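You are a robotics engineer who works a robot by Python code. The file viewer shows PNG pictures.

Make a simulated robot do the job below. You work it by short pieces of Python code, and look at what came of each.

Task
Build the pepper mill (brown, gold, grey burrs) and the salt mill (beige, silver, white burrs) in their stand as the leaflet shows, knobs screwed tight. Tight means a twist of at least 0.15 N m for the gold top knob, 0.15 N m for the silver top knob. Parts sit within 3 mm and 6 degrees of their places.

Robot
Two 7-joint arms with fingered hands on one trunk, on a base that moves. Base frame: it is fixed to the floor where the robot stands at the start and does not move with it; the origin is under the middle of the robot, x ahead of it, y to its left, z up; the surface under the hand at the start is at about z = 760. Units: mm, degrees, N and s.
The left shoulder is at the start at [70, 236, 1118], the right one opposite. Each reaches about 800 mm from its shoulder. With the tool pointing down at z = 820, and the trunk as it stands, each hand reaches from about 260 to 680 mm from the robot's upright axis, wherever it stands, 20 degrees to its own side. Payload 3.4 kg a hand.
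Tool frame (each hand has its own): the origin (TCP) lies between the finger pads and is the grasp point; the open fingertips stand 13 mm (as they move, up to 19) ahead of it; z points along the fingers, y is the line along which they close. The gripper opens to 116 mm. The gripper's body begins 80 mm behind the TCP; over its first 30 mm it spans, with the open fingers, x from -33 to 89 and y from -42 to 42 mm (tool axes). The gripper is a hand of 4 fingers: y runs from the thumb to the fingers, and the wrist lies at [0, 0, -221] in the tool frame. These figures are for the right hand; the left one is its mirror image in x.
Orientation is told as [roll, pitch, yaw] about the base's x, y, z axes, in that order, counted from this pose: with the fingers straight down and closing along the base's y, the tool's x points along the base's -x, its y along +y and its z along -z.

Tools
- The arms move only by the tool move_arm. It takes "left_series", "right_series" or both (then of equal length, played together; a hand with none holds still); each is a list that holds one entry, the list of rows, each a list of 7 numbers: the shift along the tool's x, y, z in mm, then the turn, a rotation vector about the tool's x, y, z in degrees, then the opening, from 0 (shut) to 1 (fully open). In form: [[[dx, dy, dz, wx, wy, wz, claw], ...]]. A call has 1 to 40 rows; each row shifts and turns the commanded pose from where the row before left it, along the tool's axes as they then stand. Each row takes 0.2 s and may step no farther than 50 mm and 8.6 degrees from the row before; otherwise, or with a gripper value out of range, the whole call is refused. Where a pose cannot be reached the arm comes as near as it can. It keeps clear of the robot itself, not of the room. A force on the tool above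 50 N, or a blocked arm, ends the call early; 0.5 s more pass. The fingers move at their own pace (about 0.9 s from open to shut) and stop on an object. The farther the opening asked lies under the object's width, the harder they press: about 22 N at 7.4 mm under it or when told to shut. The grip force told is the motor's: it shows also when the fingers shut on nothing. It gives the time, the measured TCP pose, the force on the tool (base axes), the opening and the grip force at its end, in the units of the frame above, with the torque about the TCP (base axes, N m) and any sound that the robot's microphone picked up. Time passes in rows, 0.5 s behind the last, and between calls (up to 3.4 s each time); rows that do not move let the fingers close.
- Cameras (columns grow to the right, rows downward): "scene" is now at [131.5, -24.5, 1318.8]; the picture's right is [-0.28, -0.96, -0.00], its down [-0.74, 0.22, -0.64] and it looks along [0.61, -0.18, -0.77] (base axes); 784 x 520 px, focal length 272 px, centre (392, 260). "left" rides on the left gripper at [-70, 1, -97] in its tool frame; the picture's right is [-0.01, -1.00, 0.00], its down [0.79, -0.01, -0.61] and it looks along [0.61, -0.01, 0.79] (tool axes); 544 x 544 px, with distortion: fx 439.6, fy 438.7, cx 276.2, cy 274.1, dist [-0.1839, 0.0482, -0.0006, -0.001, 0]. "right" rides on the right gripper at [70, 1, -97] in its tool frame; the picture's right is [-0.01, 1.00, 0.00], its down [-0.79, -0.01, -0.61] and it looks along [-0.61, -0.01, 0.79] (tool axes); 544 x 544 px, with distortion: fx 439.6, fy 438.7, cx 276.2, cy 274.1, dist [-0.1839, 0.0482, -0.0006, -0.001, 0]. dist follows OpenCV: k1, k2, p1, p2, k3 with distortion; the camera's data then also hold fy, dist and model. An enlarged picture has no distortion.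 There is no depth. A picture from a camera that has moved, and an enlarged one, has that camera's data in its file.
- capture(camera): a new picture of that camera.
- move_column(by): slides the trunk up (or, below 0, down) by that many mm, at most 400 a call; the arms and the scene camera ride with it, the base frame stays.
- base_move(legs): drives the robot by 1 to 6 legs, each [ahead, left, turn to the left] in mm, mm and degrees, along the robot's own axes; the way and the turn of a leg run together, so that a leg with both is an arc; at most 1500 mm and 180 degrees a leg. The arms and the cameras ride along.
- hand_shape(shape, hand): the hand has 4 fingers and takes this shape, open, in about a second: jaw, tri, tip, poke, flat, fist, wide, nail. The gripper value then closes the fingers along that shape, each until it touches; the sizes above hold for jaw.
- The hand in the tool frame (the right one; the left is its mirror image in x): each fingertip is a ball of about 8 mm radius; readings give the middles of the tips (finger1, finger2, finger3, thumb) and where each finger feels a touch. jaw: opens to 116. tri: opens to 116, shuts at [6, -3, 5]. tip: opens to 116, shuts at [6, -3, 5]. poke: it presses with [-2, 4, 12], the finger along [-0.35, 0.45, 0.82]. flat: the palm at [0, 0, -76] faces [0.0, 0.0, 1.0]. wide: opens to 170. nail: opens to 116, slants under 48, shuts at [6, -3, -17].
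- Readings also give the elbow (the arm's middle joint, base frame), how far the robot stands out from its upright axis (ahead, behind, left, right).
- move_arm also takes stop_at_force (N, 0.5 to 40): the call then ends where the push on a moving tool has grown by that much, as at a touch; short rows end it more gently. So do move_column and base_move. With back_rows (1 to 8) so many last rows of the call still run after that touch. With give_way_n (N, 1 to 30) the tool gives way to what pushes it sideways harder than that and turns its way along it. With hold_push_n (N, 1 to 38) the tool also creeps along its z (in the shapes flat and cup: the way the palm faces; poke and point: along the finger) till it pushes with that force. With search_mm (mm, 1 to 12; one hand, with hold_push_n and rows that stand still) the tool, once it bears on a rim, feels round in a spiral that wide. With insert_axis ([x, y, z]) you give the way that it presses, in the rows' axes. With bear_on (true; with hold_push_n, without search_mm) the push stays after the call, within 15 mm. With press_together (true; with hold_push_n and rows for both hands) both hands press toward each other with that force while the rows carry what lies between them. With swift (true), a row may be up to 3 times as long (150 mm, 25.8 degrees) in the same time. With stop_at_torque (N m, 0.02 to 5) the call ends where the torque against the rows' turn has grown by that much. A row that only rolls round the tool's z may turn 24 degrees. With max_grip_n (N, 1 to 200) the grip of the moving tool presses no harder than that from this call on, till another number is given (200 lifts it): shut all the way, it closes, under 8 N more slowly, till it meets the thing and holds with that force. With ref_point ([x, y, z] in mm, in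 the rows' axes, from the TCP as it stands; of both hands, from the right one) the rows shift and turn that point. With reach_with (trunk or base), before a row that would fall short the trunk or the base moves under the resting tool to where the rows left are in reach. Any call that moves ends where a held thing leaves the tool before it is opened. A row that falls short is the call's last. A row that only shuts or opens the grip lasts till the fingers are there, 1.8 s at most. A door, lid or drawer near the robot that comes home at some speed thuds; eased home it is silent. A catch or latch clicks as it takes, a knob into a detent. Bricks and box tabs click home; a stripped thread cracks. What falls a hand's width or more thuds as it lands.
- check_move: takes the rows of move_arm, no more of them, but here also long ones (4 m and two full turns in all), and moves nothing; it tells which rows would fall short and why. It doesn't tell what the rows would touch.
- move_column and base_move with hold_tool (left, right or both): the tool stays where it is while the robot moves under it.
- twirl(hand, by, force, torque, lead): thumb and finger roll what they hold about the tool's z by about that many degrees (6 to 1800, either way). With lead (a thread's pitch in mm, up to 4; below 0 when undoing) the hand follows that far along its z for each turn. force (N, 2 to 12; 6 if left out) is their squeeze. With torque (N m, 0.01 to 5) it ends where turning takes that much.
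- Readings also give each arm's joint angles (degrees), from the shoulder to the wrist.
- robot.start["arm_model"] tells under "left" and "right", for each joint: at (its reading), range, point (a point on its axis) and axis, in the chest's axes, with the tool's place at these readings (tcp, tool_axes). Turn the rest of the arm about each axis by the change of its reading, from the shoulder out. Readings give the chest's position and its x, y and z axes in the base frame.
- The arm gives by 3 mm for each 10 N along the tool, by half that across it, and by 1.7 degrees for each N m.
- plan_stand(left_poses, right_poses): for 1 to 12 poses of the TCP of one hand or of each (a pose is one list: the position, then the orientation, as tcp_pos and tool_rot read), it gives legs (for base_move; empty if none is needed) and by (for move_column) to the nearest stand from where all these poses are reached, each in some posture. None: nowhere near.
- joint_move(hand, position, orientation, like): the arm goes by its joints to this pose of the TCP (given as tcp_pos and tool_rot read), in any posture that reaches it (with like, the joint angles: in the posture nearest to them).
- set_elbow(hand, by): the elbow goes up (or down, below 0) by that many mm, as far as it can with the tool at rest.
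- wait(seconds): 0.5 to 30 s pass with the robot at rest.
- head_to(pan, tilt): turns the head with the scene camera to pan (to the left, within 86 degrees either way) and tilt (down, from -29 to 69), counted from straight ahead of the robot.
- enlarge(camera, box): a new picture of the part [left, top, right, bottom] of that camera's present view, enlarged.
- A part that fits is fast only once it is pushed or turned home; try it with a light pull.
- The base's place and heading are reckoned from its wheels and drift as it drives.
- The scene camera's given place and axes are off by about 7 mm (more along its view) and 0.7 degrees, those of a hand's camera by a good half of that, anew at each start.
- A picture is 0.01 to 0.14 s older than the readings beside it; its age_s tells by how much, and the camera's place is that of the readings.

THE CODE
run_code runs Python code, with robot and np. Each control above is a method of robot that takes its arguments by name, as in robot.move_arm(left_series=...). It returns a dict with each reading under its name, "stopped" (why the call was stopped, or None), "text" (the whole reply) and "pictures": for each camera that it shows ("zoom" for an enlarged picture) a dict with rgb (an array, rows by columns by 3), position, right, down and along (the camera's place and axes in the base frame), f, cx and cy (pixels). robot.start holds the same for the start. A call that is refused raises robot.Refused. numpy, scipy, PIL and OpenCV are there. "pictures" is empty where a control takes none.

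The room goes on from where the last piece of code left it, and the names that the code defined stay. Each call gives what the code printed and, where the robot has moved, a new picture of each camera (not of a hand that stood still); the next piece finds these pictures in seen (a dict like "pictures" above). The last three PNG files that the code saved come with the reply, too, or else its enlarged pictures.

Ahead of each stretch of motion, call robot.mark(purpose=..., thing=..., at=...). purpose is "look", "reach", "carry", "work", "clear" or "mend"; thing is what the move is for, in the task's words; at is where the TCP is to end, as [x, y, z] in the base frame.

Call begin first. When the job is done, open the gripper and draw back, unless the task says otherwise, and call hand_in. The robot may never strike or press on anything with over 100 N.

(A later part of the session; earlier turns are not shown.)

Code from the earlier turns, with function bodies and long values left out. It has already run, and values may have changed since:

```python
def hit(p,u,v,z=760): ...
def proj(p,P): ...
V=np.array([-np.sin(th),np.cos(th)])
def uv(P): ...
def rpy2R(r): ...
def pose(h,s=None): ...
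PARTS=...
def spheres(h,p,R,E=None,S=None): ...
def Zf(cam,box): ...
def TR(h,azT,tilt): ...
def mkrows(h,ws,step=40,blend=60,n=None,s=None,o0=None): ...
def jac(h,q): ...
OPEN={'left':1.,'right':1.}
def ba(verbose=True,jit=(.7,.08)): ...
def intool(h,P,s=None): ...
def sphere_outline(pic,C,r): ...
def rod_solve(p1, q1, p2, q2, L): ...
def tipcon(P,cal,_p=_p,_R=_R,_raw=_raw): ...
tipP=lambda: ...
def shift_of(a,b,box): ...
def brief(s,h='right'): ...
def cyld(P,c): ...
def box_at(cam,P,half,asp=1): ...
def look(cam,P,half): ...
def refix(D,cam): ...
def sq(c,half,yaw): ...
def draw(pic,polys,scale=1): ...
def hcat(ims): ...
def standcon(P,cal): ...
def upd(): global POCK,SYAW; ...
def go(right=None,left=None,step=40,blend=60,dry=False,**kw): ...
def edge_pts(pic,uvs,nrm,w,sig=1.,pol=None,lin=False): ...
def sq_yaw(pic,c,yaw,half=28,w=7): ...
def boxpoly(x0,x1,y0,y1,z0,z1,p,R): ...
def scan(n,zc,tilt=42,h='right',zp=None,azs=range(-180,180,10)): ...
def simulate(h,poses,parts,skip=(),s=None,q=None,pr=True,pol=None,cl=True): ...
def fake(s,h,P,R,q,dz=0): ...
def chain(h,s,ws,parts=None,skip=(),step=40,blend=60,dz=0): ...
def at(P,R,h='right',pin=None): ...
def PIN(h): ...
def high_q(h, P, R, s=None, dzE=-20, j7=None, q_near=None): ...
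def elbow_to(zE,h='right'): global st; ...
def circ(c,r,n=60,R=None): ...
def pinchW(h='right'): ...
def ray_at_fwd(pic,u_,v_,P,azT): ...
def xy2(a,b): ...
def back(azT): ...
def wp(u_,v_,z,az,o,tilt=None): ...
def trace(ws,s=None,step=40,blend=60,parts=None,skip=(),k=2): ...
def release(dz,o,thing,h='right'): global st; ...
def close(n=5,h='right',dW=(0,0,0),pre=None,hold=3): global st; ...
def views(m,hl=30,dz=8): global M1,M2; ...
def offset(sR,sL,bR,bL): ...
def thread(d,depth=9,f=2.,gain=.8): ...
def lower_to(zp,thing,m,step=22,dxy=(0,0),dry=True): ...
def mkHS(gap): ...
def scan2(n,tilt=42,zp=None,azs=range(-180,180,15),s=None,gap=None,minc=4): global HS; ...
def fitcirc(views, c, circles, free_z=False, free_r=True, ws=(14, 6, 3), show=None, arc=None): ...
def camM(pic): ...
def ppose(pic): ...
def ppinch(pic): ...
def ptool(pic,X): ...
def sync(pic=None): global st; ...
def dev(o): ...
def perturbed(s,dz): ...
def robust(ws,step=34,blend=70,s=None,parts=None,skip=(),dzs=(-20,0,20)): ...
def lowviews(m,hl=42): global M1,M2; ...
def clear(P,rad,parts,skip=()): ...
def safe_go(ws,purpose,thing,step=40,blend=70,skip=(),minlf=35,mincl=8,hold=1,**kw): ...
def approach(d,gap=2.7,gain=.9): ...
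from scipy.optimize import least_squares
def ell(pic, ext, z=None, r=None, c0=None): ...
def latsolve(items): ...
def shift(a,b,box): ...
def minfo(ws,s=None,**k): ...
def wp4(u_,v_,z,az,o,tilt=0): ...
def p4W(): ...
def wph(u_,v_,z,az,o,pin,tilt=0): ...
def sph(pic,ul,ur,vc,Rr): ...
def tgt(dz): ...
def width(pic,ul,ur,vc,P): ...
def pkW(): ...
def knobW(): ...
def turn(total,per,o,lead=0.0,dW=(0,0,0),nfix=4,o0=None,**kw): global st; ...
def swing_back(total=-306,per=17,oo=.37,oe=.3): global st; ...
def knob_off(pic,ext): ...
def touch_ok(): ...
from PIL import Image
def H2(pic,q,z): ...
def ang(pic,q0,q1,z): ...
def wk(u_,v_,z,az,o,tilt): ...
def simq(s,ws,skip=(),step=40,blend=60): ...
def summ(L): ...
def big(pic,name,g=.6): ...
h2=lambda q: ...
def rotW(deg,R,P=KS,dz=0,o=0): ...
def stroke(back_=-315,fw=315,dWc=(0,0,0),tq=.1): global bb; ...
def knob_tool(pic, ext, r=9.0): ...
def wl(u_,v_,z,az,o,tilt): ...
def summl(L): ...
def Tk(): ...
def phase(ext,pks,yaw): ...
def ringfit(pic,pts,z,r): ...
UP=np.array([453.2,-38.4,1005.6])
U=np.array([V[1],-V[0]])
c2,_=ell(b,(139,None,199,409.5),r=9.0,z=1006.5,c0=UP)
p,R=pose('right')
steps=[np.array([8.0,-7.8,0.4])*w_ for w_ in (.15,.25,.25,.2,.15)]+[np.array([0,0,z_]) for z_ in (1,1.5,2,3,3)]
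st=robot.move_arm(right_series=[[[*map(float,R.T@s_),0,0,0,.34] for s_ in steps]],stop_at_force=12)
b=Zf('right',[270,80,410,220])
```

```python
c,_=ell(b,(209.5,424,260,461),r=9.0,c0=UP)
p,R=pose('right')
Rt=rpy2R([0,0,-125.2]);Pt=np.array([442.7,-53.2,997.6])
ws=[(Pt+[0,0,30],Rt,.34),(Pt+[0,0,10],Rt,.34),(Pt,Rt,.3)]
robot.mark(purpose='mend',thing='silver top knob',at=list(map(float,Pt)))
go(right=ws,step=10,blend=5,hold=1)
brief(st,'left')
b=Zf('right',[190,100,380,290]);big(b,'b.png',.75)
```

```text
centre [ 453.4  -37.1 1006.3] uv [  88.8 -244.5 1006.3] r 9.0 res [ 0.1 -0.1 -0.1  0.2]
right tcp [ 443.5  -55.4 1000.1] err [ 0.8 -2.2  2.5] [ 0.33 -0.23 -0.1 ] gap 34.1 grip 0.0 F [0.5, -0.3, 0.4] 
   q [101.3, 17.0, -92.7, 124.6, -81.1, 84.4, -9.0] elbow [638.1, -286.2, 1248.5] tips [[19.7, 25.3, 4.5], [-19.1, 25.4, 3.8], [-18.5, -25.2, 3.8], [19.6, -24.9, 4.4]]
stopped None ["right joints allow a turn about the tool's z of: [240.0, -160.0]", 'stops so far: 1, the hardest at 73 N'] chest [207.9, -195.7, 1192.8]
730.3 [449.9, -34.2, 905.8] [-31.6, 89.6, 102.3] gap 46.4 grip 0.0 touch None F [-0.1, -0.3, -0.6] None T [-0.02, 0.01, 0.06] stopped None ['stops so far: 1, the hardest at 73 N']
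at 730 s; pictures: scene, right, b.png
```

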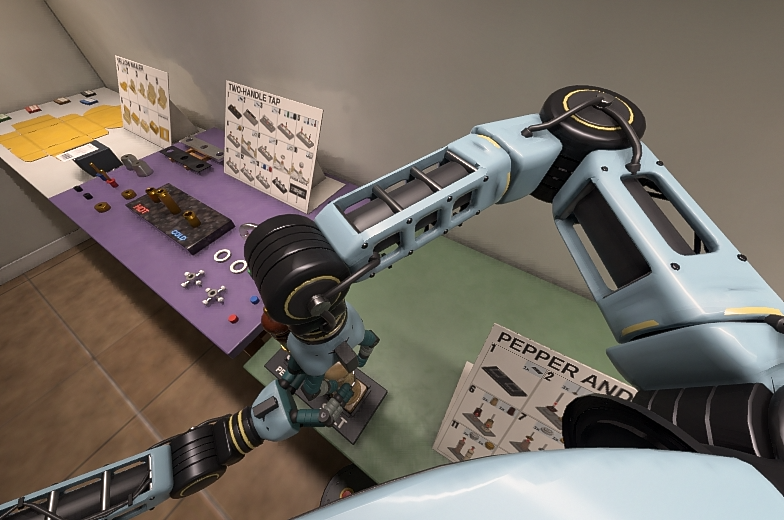

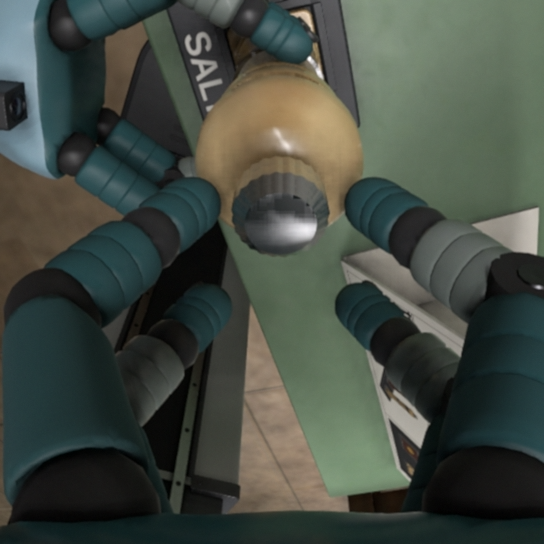

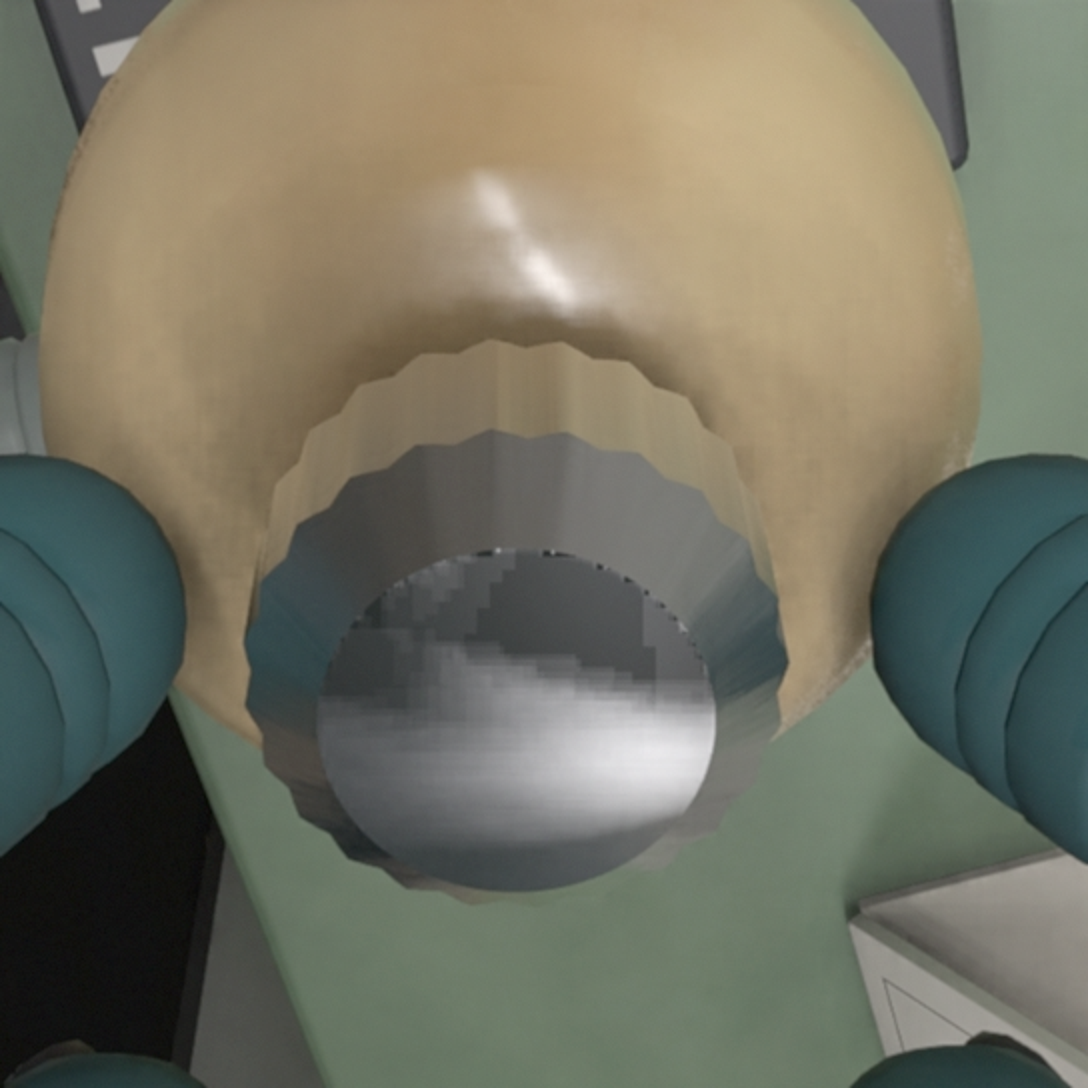

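```python
k=knob_tool(b,(159,358.5,274,445.5))
p,R=pose('right');d=np.array([k[0]-19.8,k[1]-0.1,0.6]);OB=.14
robot.mark(purpose='mend',thing='silver top knob',at=list(map(float,p+R@d)))
st=robot.move_arm(right_series=[[[*map(float,d),0,0,0,.26]]+[[0,0,0,0,0,0,OB]]*5],max_grip_n=22);OPEN['right']=OB
brief(st);brief(st,'left');print(st['right_fingertips'])
b=Zf('right',[190,100,380,290]);big(b,'b.png',.75)
```

```text
centre [ 452.9  -37.  1005. ] uv [  88.3 -244.6 1005. ] r 9.0 res [ 0.2 -0.2 -0.2  0.3]
knob top in tool [19.79 -0.77 -6.1 ] pose diff [-1.37  1.8  -1.29]
732.3 [441.3, -52.8, 998.6] [0.0, 0.4, -125.3] gap 16.3 grip 0.1 touch None F [-0.1, -0.2, 0.2] [-0.82, -1.08, 1.79] T [-0.02, 0.0, 0.02] stopped stopped in row 6 (right hand): the held thing left the tool; the commanded pose is now the measured one ['stops so far: 1, the hardest at 73 N', 'stopped in row 6 (right hand): the held thing left the tool; the commanded pose is now the measured one']
732.3 [450.4, -32.5, 904.6] [-35.3, 89.7, 98.6] gap 28.8 grip 8.7 touch [[-23.0, 11.8, 9.3], None, None, [-23.1, -16.9, 7.7]] F [0.6, 0.8, 0.3] [1.12, 1.72, -0.02] T [0.04, -0.01, 0.03] stopped stopped in row 6 (right hand): the held thing left the tool; the commanded pose is now the measured one ['stops so far: 1, the hardest at 73 N', 'stopped in row 6 (right hand): the held thing left the tool; the commanded pose is now the measured one']
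[[19.9, 15.2, 4.4], [-18.6, 14.8, 3.6], [-18.5, -16.1, 3.9], [19.0, -14.9, 4.3]]
at 732 s; pictures: scene, right, left, b.png
```

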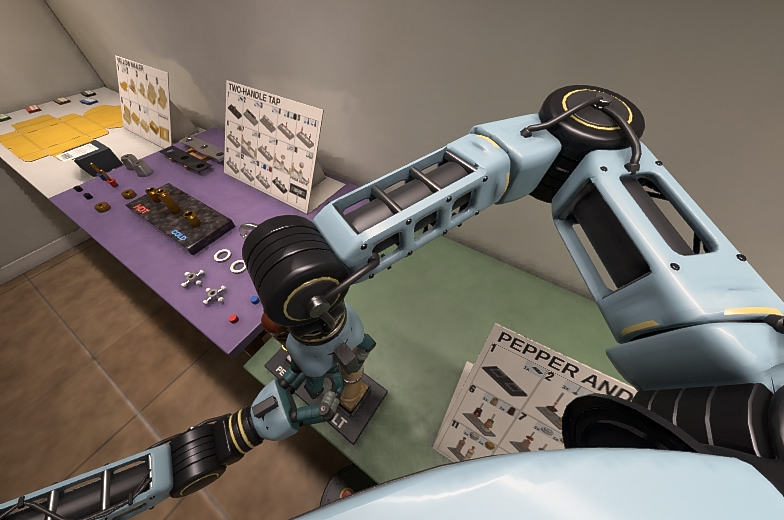

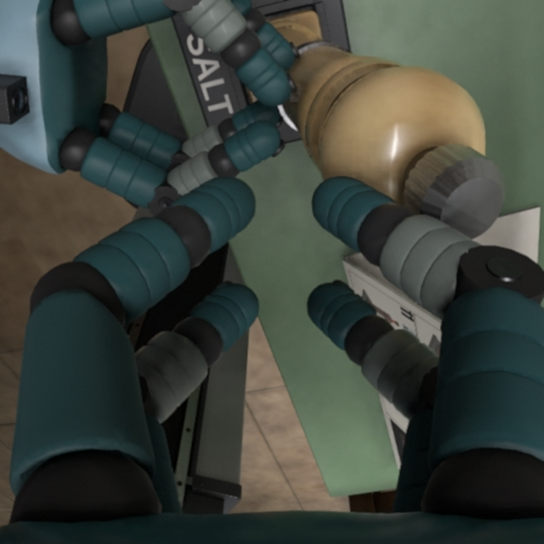

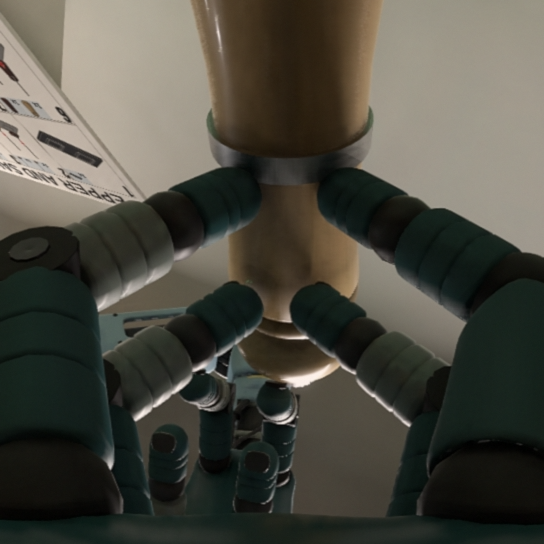

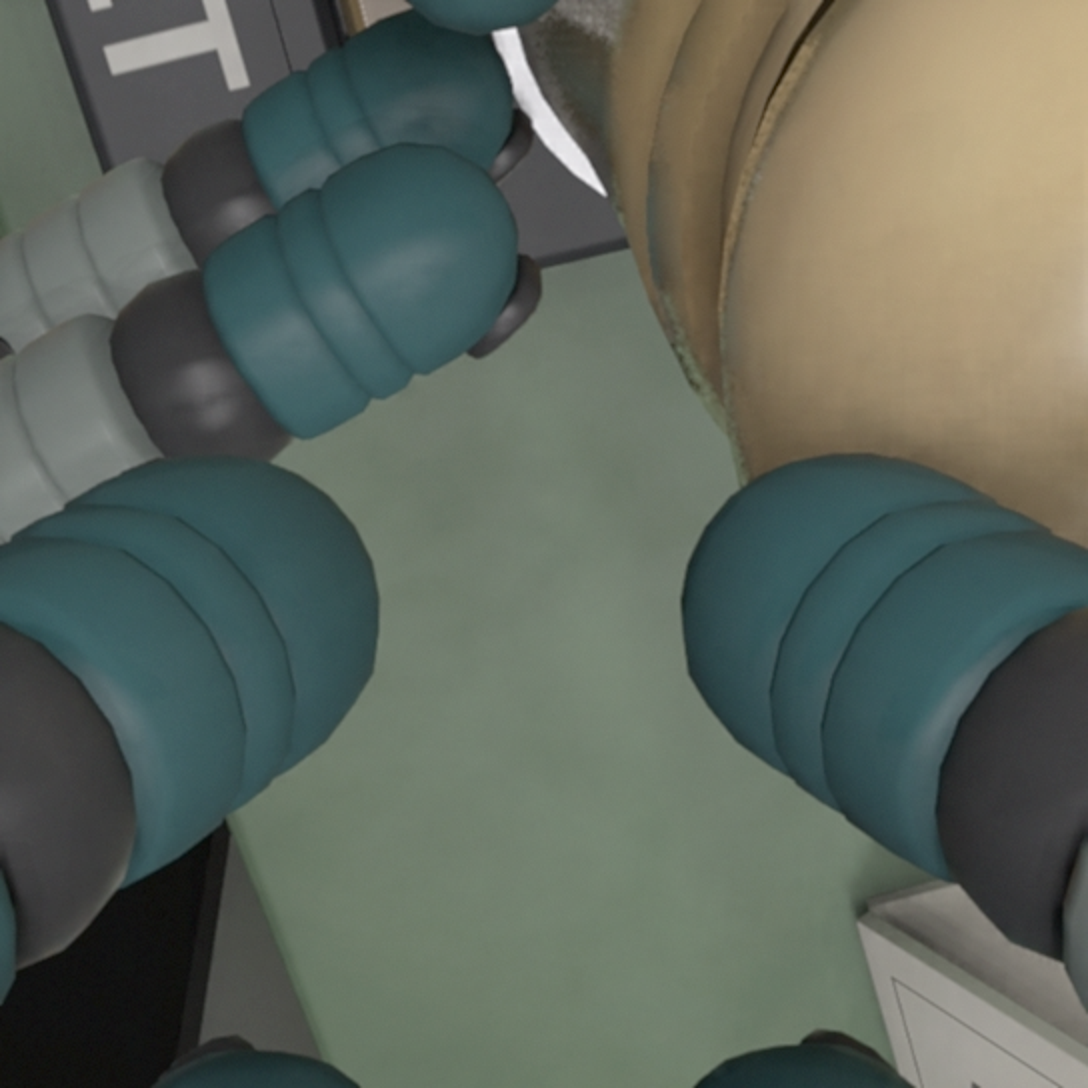

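```python
r_=robot.capture(camera='right');im=r_['pictures']['right']['rgb'];Image.fromarray(im).save('now.png')
b=Zf('right',[384,110,544,270]);big(b,'b.png',.8)
s3=look('scene',[495,-80,1003],30);Image.fromarray(s3['rgb']).save('s3.png')
```

```text
at 733 s; pictures: now.png, b.png, s3.png
```

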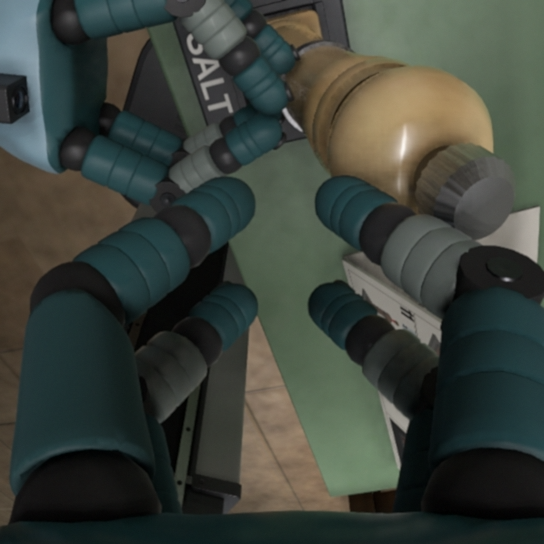

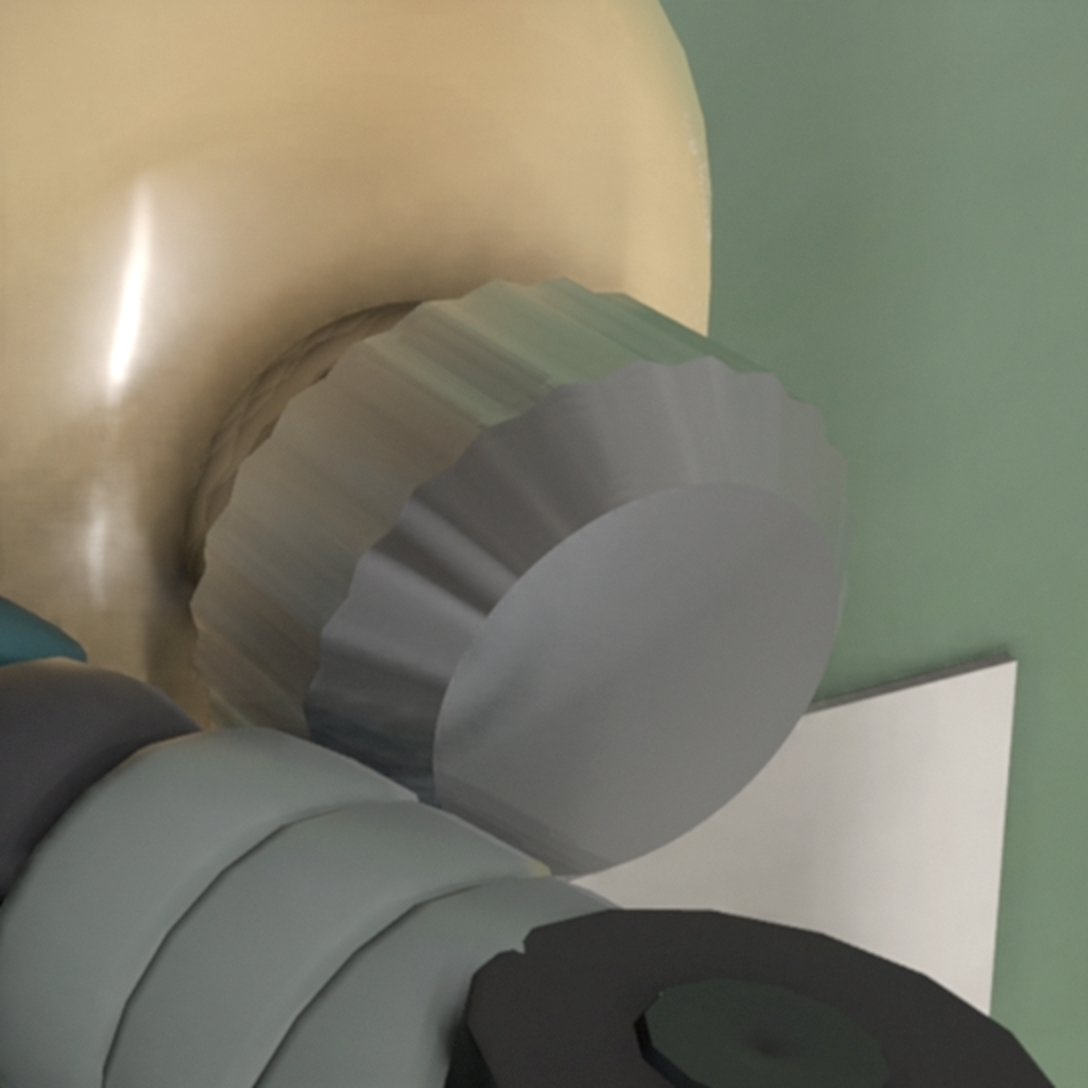

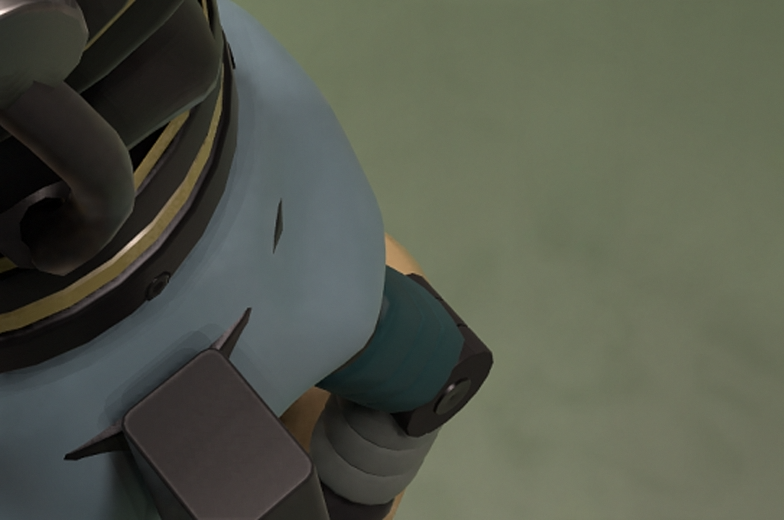

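```python
def tilt_fit(pic,ext,c0):
    th=np.linspace(0,2*np.pi,240,endpoint=False)
    def ex(c):
        dd=(c-UP)[:2]/232;n=np.r_[dd,np.sqrt(1-dd@dd)];e1=np.cross(n,[0,1,0.]);e1/=np.linalg.norm(e1);e2=np.cross(n,e1)
        pts=np.array([proj(pic,c+9*(np.cos(t)*e1+np.sin(t)*e2)) for t in th]);return np.array([pts[:,0].min(),pts[:,0].max(),pts[:,1].min(),pts[:,1].max()])
    s=least_squares(lambda c:ex(c)-np.array(ext),c0);print(np.round(s.x,1),np.round(uv(s.x),1),np.round(s.fun,1));return s.x
X=tilt_fit(b,(216.5,421.5,241,438.5),np.array([495,-78,1003.]))
print(hit(b,319,340,1003.5))
sync(b);p,R=pose('right');print(p,uv(p),'knob in tool',R.T@(X-p))
dd=uv(X)-uv(UP);print(dd,np.degrees(np.arctan2(dd[1],dd[0])),np.degrees(np.arcsin(np.linalg.norm(dd[:2])/232)))
```

```text
[ 495.9  -62.5 1007. ] [ 137.4 -253.6 1007. ] [ 0.1 -0.1 -0.1  0.1]
[ 496.56  -64.72 1003.5 ]
[ 440.22  -53.95 1000.1 ] [  82.22 -264.88 1000.1 ] knob in tool [25.35 50.36 -6.64]
[48.43 -7.76  1.35] -9.108161317188872 12.206299454426603
at 733 s; pictures: none, as the robot has not moved
```

```python
p,R=pose('right')
Rt=TR('right',171,12.2);Pt=X-Rt@np.array([1.5,0,-5.5]);up=-Rt[:,2]
OPEN['right']=.14
ws=[(p+[0,0,30],R,.14),(Pt+up*30,Rt,.42),(Pt,Rt,.42)]
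rows,poses=mkrows('right',ws,22,12)
axm=up
print(len(rows))
for (P_,R_),r_ in zip(poses,rows):
    HS=mkHS(r_[6]*116);S,rad=spheres('right',P_,R_);q=S-(X+axm*2.5);h_=q@axm;rr_=np.linalg.norm(q-np.outer(h_,axm),axis=1)
    ck=np.hypot(np.maximum(rr_-13,0),np.maximum(h_,0))-rad;chd=np.linalg.norm(S-(X-axm*46),axis=1)-28-rad
    print(round(ck.min(),1),round(chd.min(),1),round(r_[6],2),end=' | ')
L=simulate('right',poses,{k_:v for k_,v in PARTS.items() if k_!='saltbody'})
```

```text
27
4.5 10.2 0.14 | 14.6 21.9 0.14 | 16.3 30.9 0.15 | 12.7 29.4 0.16 | 9.4 28.1 0.17 | 6.7 27.1 0.19 | 4.8 26.3 0.2 | 3.8 25.9 0.21 | 3.6 25.7 0.22 | 3.9 25.8 0.24 | 4.4 26.1 0.25 | 4.8 26.6 0.26 | 5.3 27.3 0.28 | 6.0 28.1 0.29 | 6.9 29.1 0.3 | 8.1 30.1 0.31 | 9.5 30.5 0.33 | 11.1 30.8 0.34 | 11.5 31.4 0.35 | 12.3 32.2 0.37 | 13.5 33.3 0.38 | 15.1 34.6 0.39 | 17.1 36.1 0.4 | 18.5 36.6 0.42 | 14.1 26.0 0.42 | 13.9 17.0 0.42 | 13.9 13.8 0.42 | right 27 rows; min clear 72 pepbody row 26 leaflet 133 maxerr 0.3 end q [102.  34. -96. 124. -74.  74.  56.] elbow [ 387. -484. 1243.] min mg 20
at 733 s; pictures: none, as the robot has not moved
```

```python
ws=[(p+[0,0,37],R,.14),(Pt+up*34,Rt,.42),(Pt,Rt,.42)]
rows,poses=mkrows('right',ws,36,12);mc=[]
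for (P_,R_),r_ in zip(poses,rows):
    HS=mkHS(r_[6]*116);S,rad=spheres('right',P_,R_);q=S-(X+axm*2.5);h_=q@axm;rr_=np.linalg.norm(q-np.outer(h_,axm),axis=1)
    mc.append((np.hypot(np.maximum(rr_-13,0),np.maximum(h_,0))-rad).min())
print(np.round(mc,1))
if min(mc)>4:
    robot.mark(purpose='mend',thing='salt mill',at=list(map(float,Pt)))
    st=robot.move_arm(right_series=[rows]);OPEN['right']=.42
    brief(st);brief(st,'left');print(pose('right')[0]-Pt,st['left_fingertips'])
    b=Zf('right',[180,170,390,380])
```

```text
[ 7.  18.2 17.8 13.5 10.7  9.7  9.9 10.4 11.  11.9 13.5 14.7 15.6 17.5 20.3 17.2 13.9 13.9]
736.7 [496.1, -62.0, 1000.9] [0.0, -12.5, 150.9] gap 48.2 grip 0.0 touch None F [-0.2, 0.5, -0.2] None T [-0.04, -0.03, -0.02] stopped None ['stops so far: 1, the hardest at 73 N']
736.7 [451.7, -34.4, 904.3] [-32.3, 89.6, 101.5] gap 45.8 grip 0.1 touch None F [-0.8, -0.2, 0.3] None T [0.01, 0.01, 0.0] stopped None ['stops so far: 1, the hardest at 73 N']
[ 2.46 -0.8  -0.99] [[-19.7, 31.6, 5.1], [19.2, 31.4, 4.7], [19.4, -31.0, 4.7], [-18.3, -32.5, 5.7]]
at 737 s; pictures: scene, right, left, 1249_zoom.png
```

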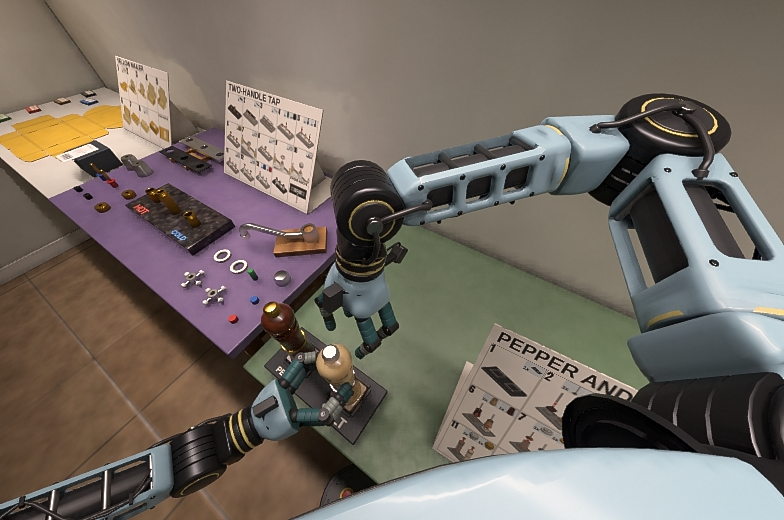

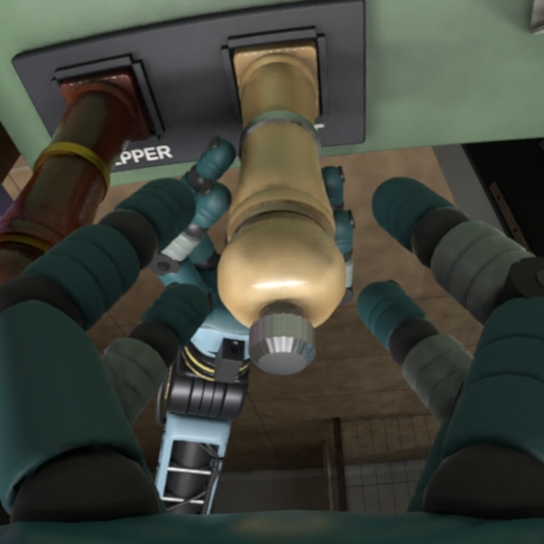

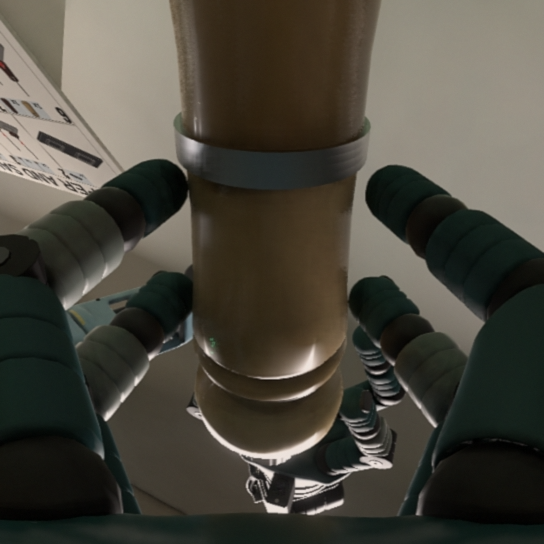

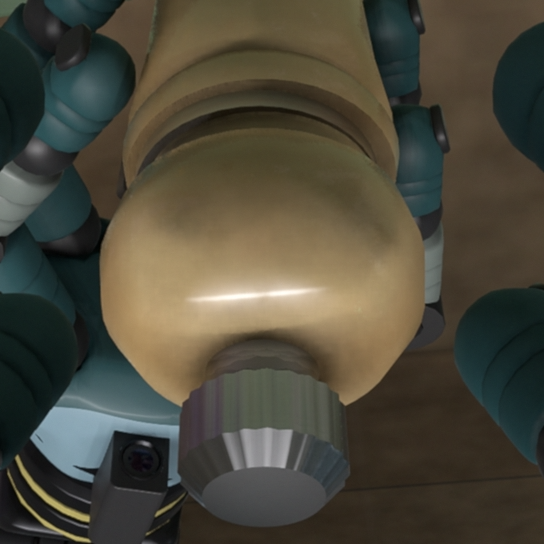

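```python
HS=mkHS(72)
dv=np.array([np.cos(np.radians(-26)),np.sin(np.radians(-26))]);M0=np.array([89.0,-246.0]);pre=M0-dv*62
OPEN['left']=.62
wsl=[wl(pre[0],pre[1],906,-26,.62,90),wl(pre[0]-dv[0]*45,pre[1]-dv[1]*45,908,-31,.62,90),wl(-45,-135,925,-38,.7,82)]
rl,pl=mkrows('left',wsl,34,40);L=simulate('left',pl,PARTS,('saltbody',))
rl=[[0,0,0,0,0,0,.62]]*2+rl
Rt=TR('right',171,0);Pt=UP-Rt@np.array([19.0,0,-5.0])
rr,pr_=mkrows('right',[(Pt,Rt,.34)],20,10,n=len(rl)-2);rr=[[0,0,0,0,0,0,.42]]*2+rr
for r_ in rr[:-2]: r_[6]=.42
rr[-2][6]=.36;rr[-1][6]=.3
HS=mkHS(48);mc=[]
for P_,R_ in pr_:
    S,rad=spheres('right',P_,R_);q=S-UP;ck=np.hypot(np.maximum(np.hypot(q[:,0],q[:,1])-13,0),np.maximum(q[:,2]-2.5,0))-rad;chd=np.linalg.norm(S-(UP-[0,0,46]),axis=1)-28-rad;mc.append(min(ck.min(),chd.min()))
print(len(rl),np.round(mc,1))
ck=robot.check_move(left_series=[rl],right_series=[rr])['text'];print(ck[:60])
if ck.startswith('every') and min(mc)>5 and min(l[1][0] for l in L)>12:
    robot.mark(purpose='mend',thing='silver top knob',at=list(map(float,Pt)))
    st=robot.move_arm(left_series=[rl],right_series=[rr]);OPEN['left']=.7;OPEN['right']=.3
    brief(st);brief(st,'left');print(st['right_fingertips'],st['right_joint angles'])
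    b=Zf('right',[190,100,380,290]);big(b,'b.png',.75)
    b2=Zf('right',[200,0,360,160]);Image.fromarray(b2['rgb']).save('b2.png')
```

```text
left 8 rows; min clear 21 pepbody row 0 leaflet 174 maxerr 0.2 end q [  56.   91. -105.  114.   -4.   59.  -46.] elbow [-418.  -81. 1173.] min mg 22
10 [18.4 13.9  9.4  9.4 13.9 10.2  9.1  9. ]
every row is in reach
left fingertips at the last pose, as n
739.7 [436.3, -28.2, 1001.6] [0.0, 0.3, 150.5] gap 32.0 grip 0.1 touch None F [0.1, -0.4, -0.1] None T [0.0, 0.02, 0.01] stopped None ['stops so far: 1, the hardest at 73 N']
739.7 [362.3, 117.0, 925.3] [0.2, 82.3, 122.0] gap 82.5 grip 0.0 touch None F [-0.1, -0.2, 0.0] None T [-0.01, -0.02, 0.02] stopped None ['stops so far: 1, the hardest at 73 N']
[[19.7, 22.5, 4.4], [-18.7, 22.0, 4.3], [-19.3, -22.8, 4.8], [19.0, -24.6, 5.3]] [107.8, 11.0, -96.9, 118.7, -76.4, 79.0, 73.6]
at 740 s; pictures: scene, right, left, b.png, b2.png
```

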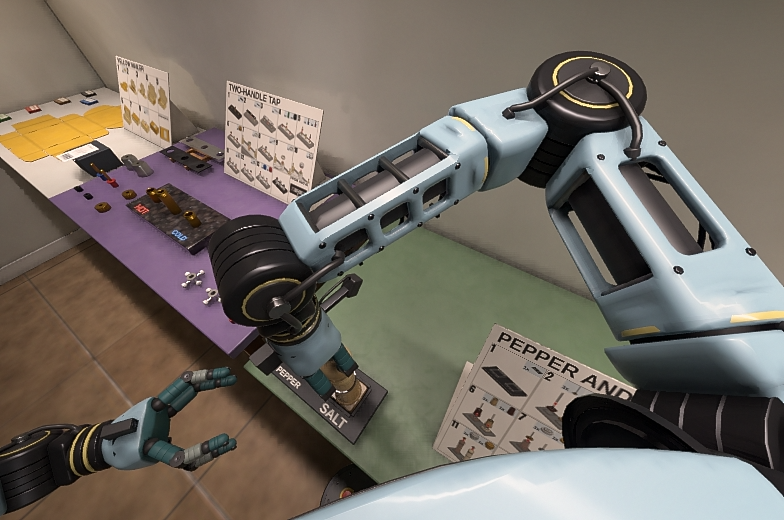

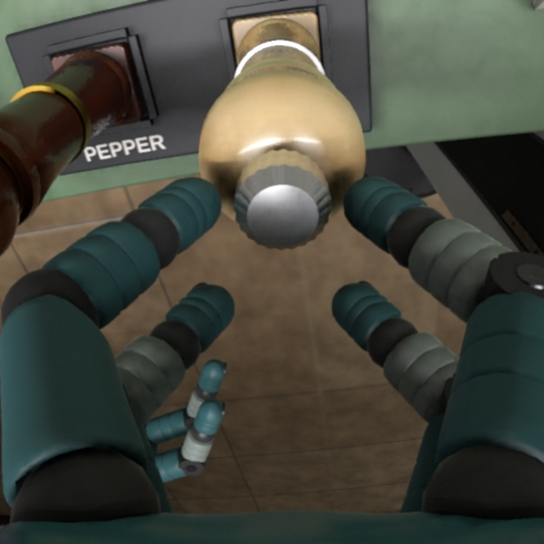

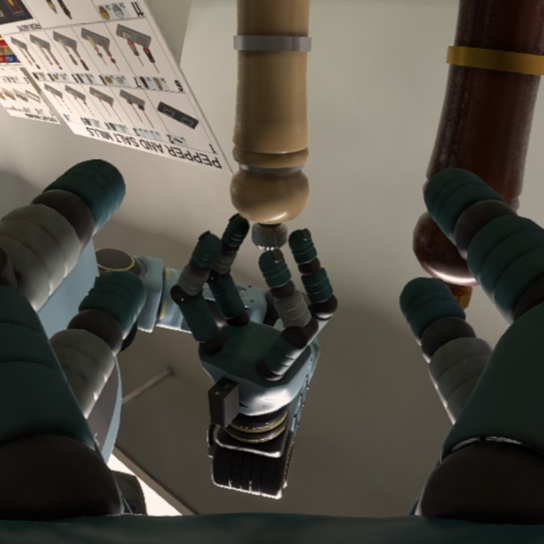

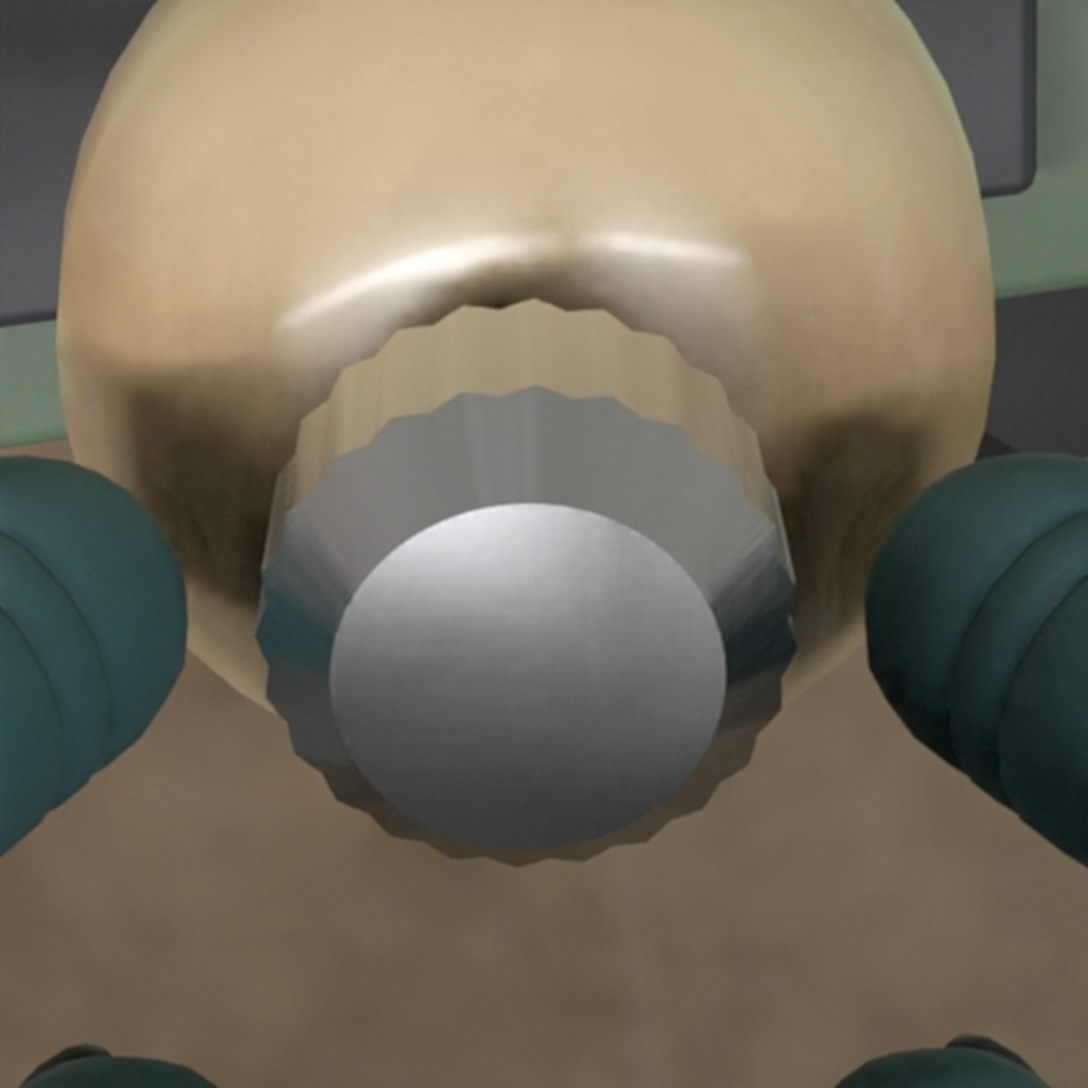

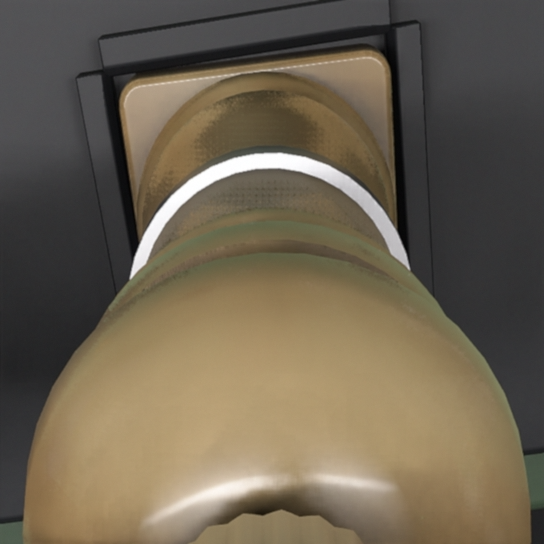

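```python
k=knob_tool(b,(165,363,251,425))
p,R=pose('right');d=np.array([k[0]-19.2,k[1]-0.1,0.4])
robot.mark(purpose='mend',thing='silver top knob',at=list(map(float,p+R@d)))
st=robot.move_arm(right_series=[[[*map(float,d),0,0,0,.27]]+[[0,0,0,0,0,0,0.]]*6],max_grip_n=16);OPEN['right']=0.
brief(st);print(st['right_fingertips'])
b=Zf('right',[190,100,380,290]);big(b,'b.png',.75)
```

```text
centre [ 453.3  -37.6 1005.8] uv [  88.8 -245.  1005.8] r 9.0 res [-0.1  0.1  0.2 -0.2]
knob top in tool [21.49 -0.39 -4.31] pose diff [-1.89  0.79 -0.27]
741.8 [438.7, -28.8, 1000.9] [0.0, 0.2, 150.6] gap 14.2 grip 15.4 touch [[18.5, 12.4, 3.6], None, None, [20.3, -11.5, 4.4]] F [-1.5, 0.3, 0.5] [-0.49, -0.04, 0.22] T [-0.03, 0.01, 0.02] stopped None ['stops so far: 1, the hardest at 73 N']
[[19.3, 17.6, 4.3], [-19.3, 5.1, 4.4], [-19.1, -5.1, 2.9], [18.4, -16.7, 3.8]]
at 742 s; pictures: scene, right, b.png
```

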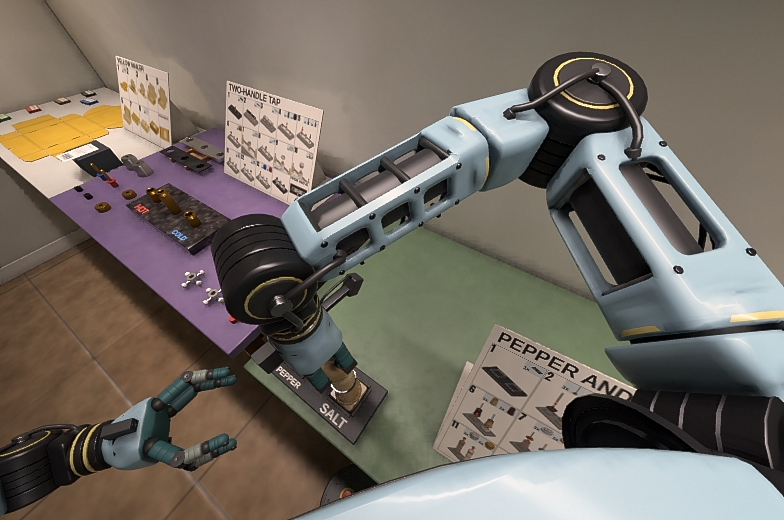

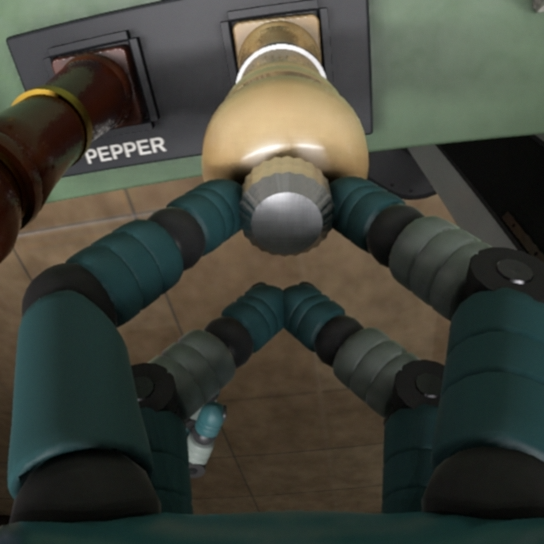

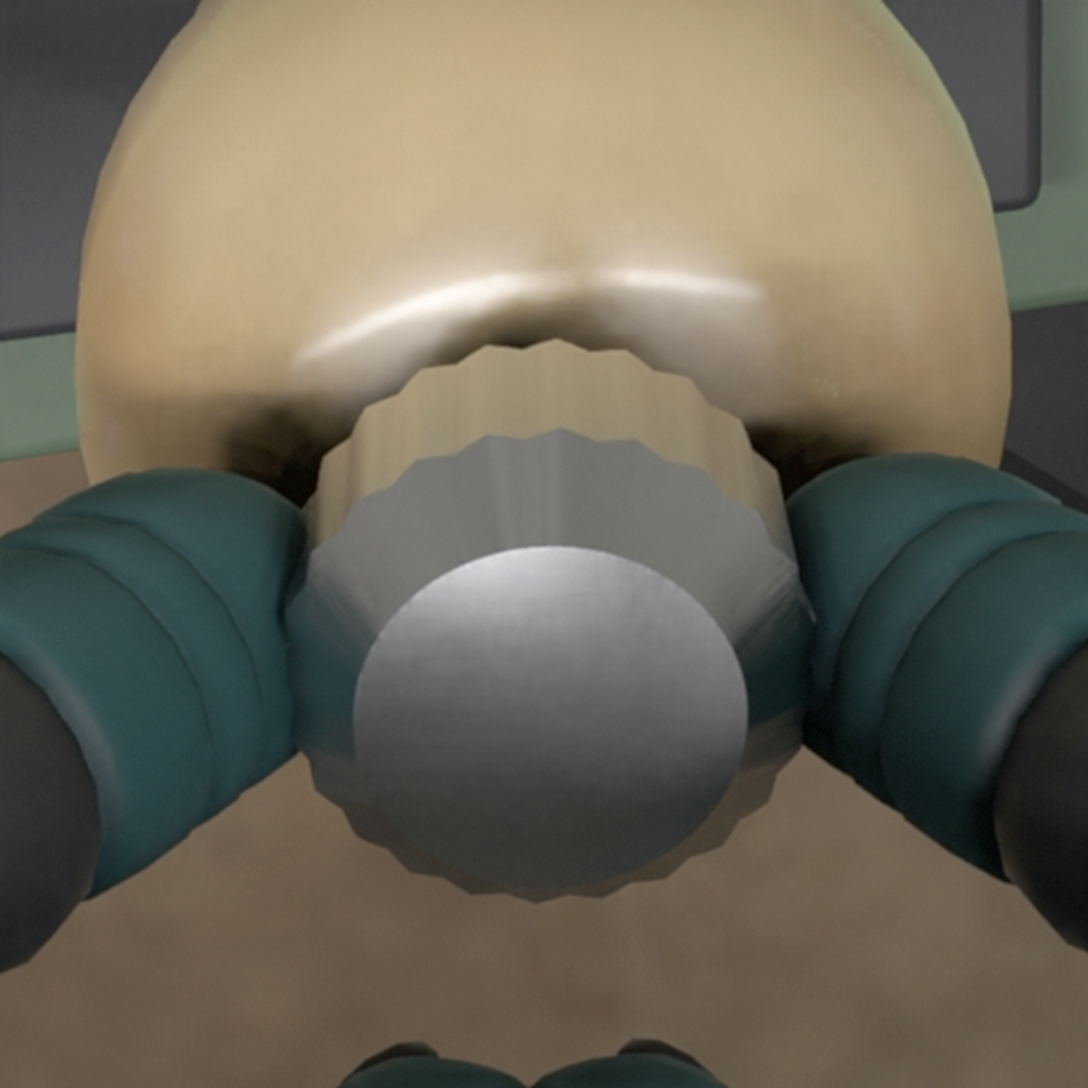

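```python
PKn=np.array([18.8,0.5,4.0])
robot.mark(purpose='work',thing='silver top knob',at=list(map(float,pose('right')[0])))
turn(8,2,0,stop_at_torque=0.23)
brief(st);print(st['right_fingertips'],'about knob',round(Tk(),3))
b=Zf('right',[190,100,380,290]);big(b,'b.png',.75)
```

```text
743.2 [441.6, -26.2, 1000.5] [-0.2, 0.2, 142.4] gap 14.0 grip 8.9 touch [[20.4, 13.3, 3.2], None, None, [16.7, -12.4, 4.5]] F [-0.4, -0.9, 0.4] None T [0.01, -0.02, 0.02] stopped None ['stops so far: 1, the hardest at 73 N']
[[19.3, 17.6, 4.3], [-19.3, 5.1, 4.4], [-19.0, -5.7, 4.0], [18.2, -17.8, 4.1]] about knob 0.038
at 743 s; pictures: scene, right, b.png
```

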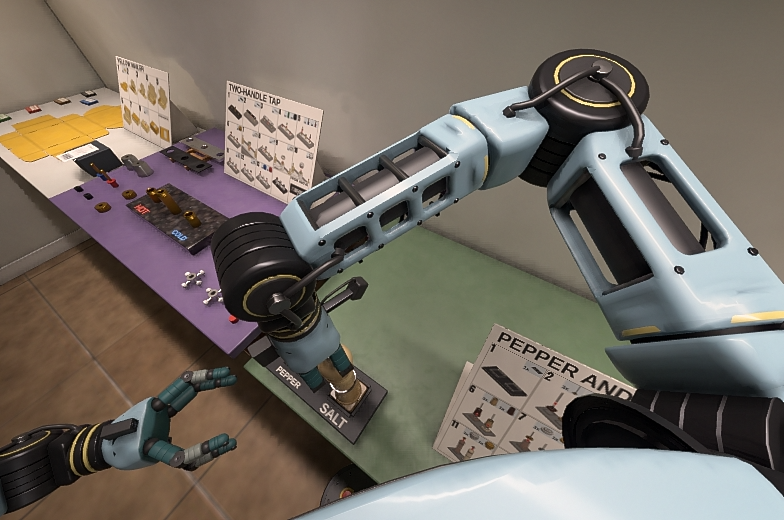

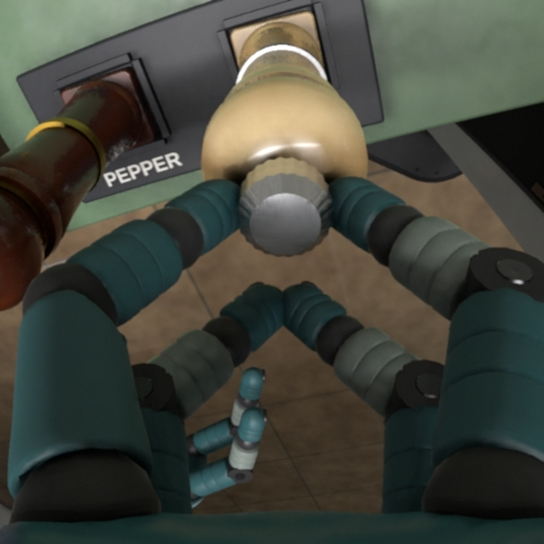

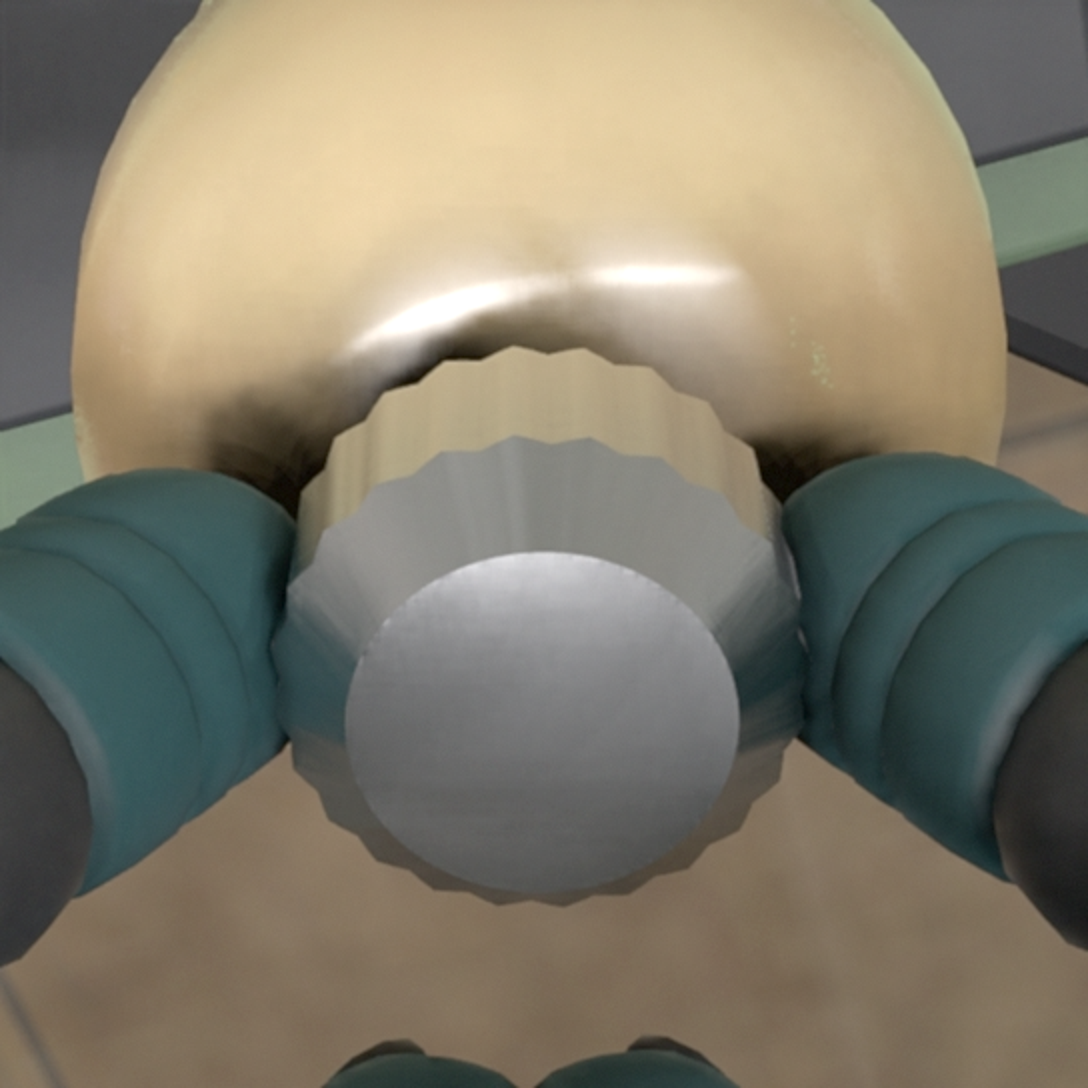

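```python
st=robot.move_arm(right_series=[[[0,0,0,0,0,0,0.]]*3],max_grip_n=21)
brief(st);print(st['right_fingertips'],'about knob',round(Tk(),3))
b=Zf('right',[190,100,380,290]);big(b,'b.png',.75)
```

```text
744.5 [441.7, -26.2, 1000.3] [-0.1, 0.2, 142.3] gap 14.5 grip 16.5 touch [[18.8, 13.1, 3.6], None, None, [17.4, -12.0, 4.4]] F [-0.2, 0.7, 0.3] [-0.41, 0.44, 0.38] T [0.0, 0.01, -0.01] stopped None ['stops so far: 1, the hardest at 73 N']
[[19.3, 17.6, 4.3], [-19.2, 5.0, 3.0], [-18.2, -5.2, 2.7], [17.8, -16.7, 4.5]] about knob -0.018
at 744 s; pictures: scene, b.png
```

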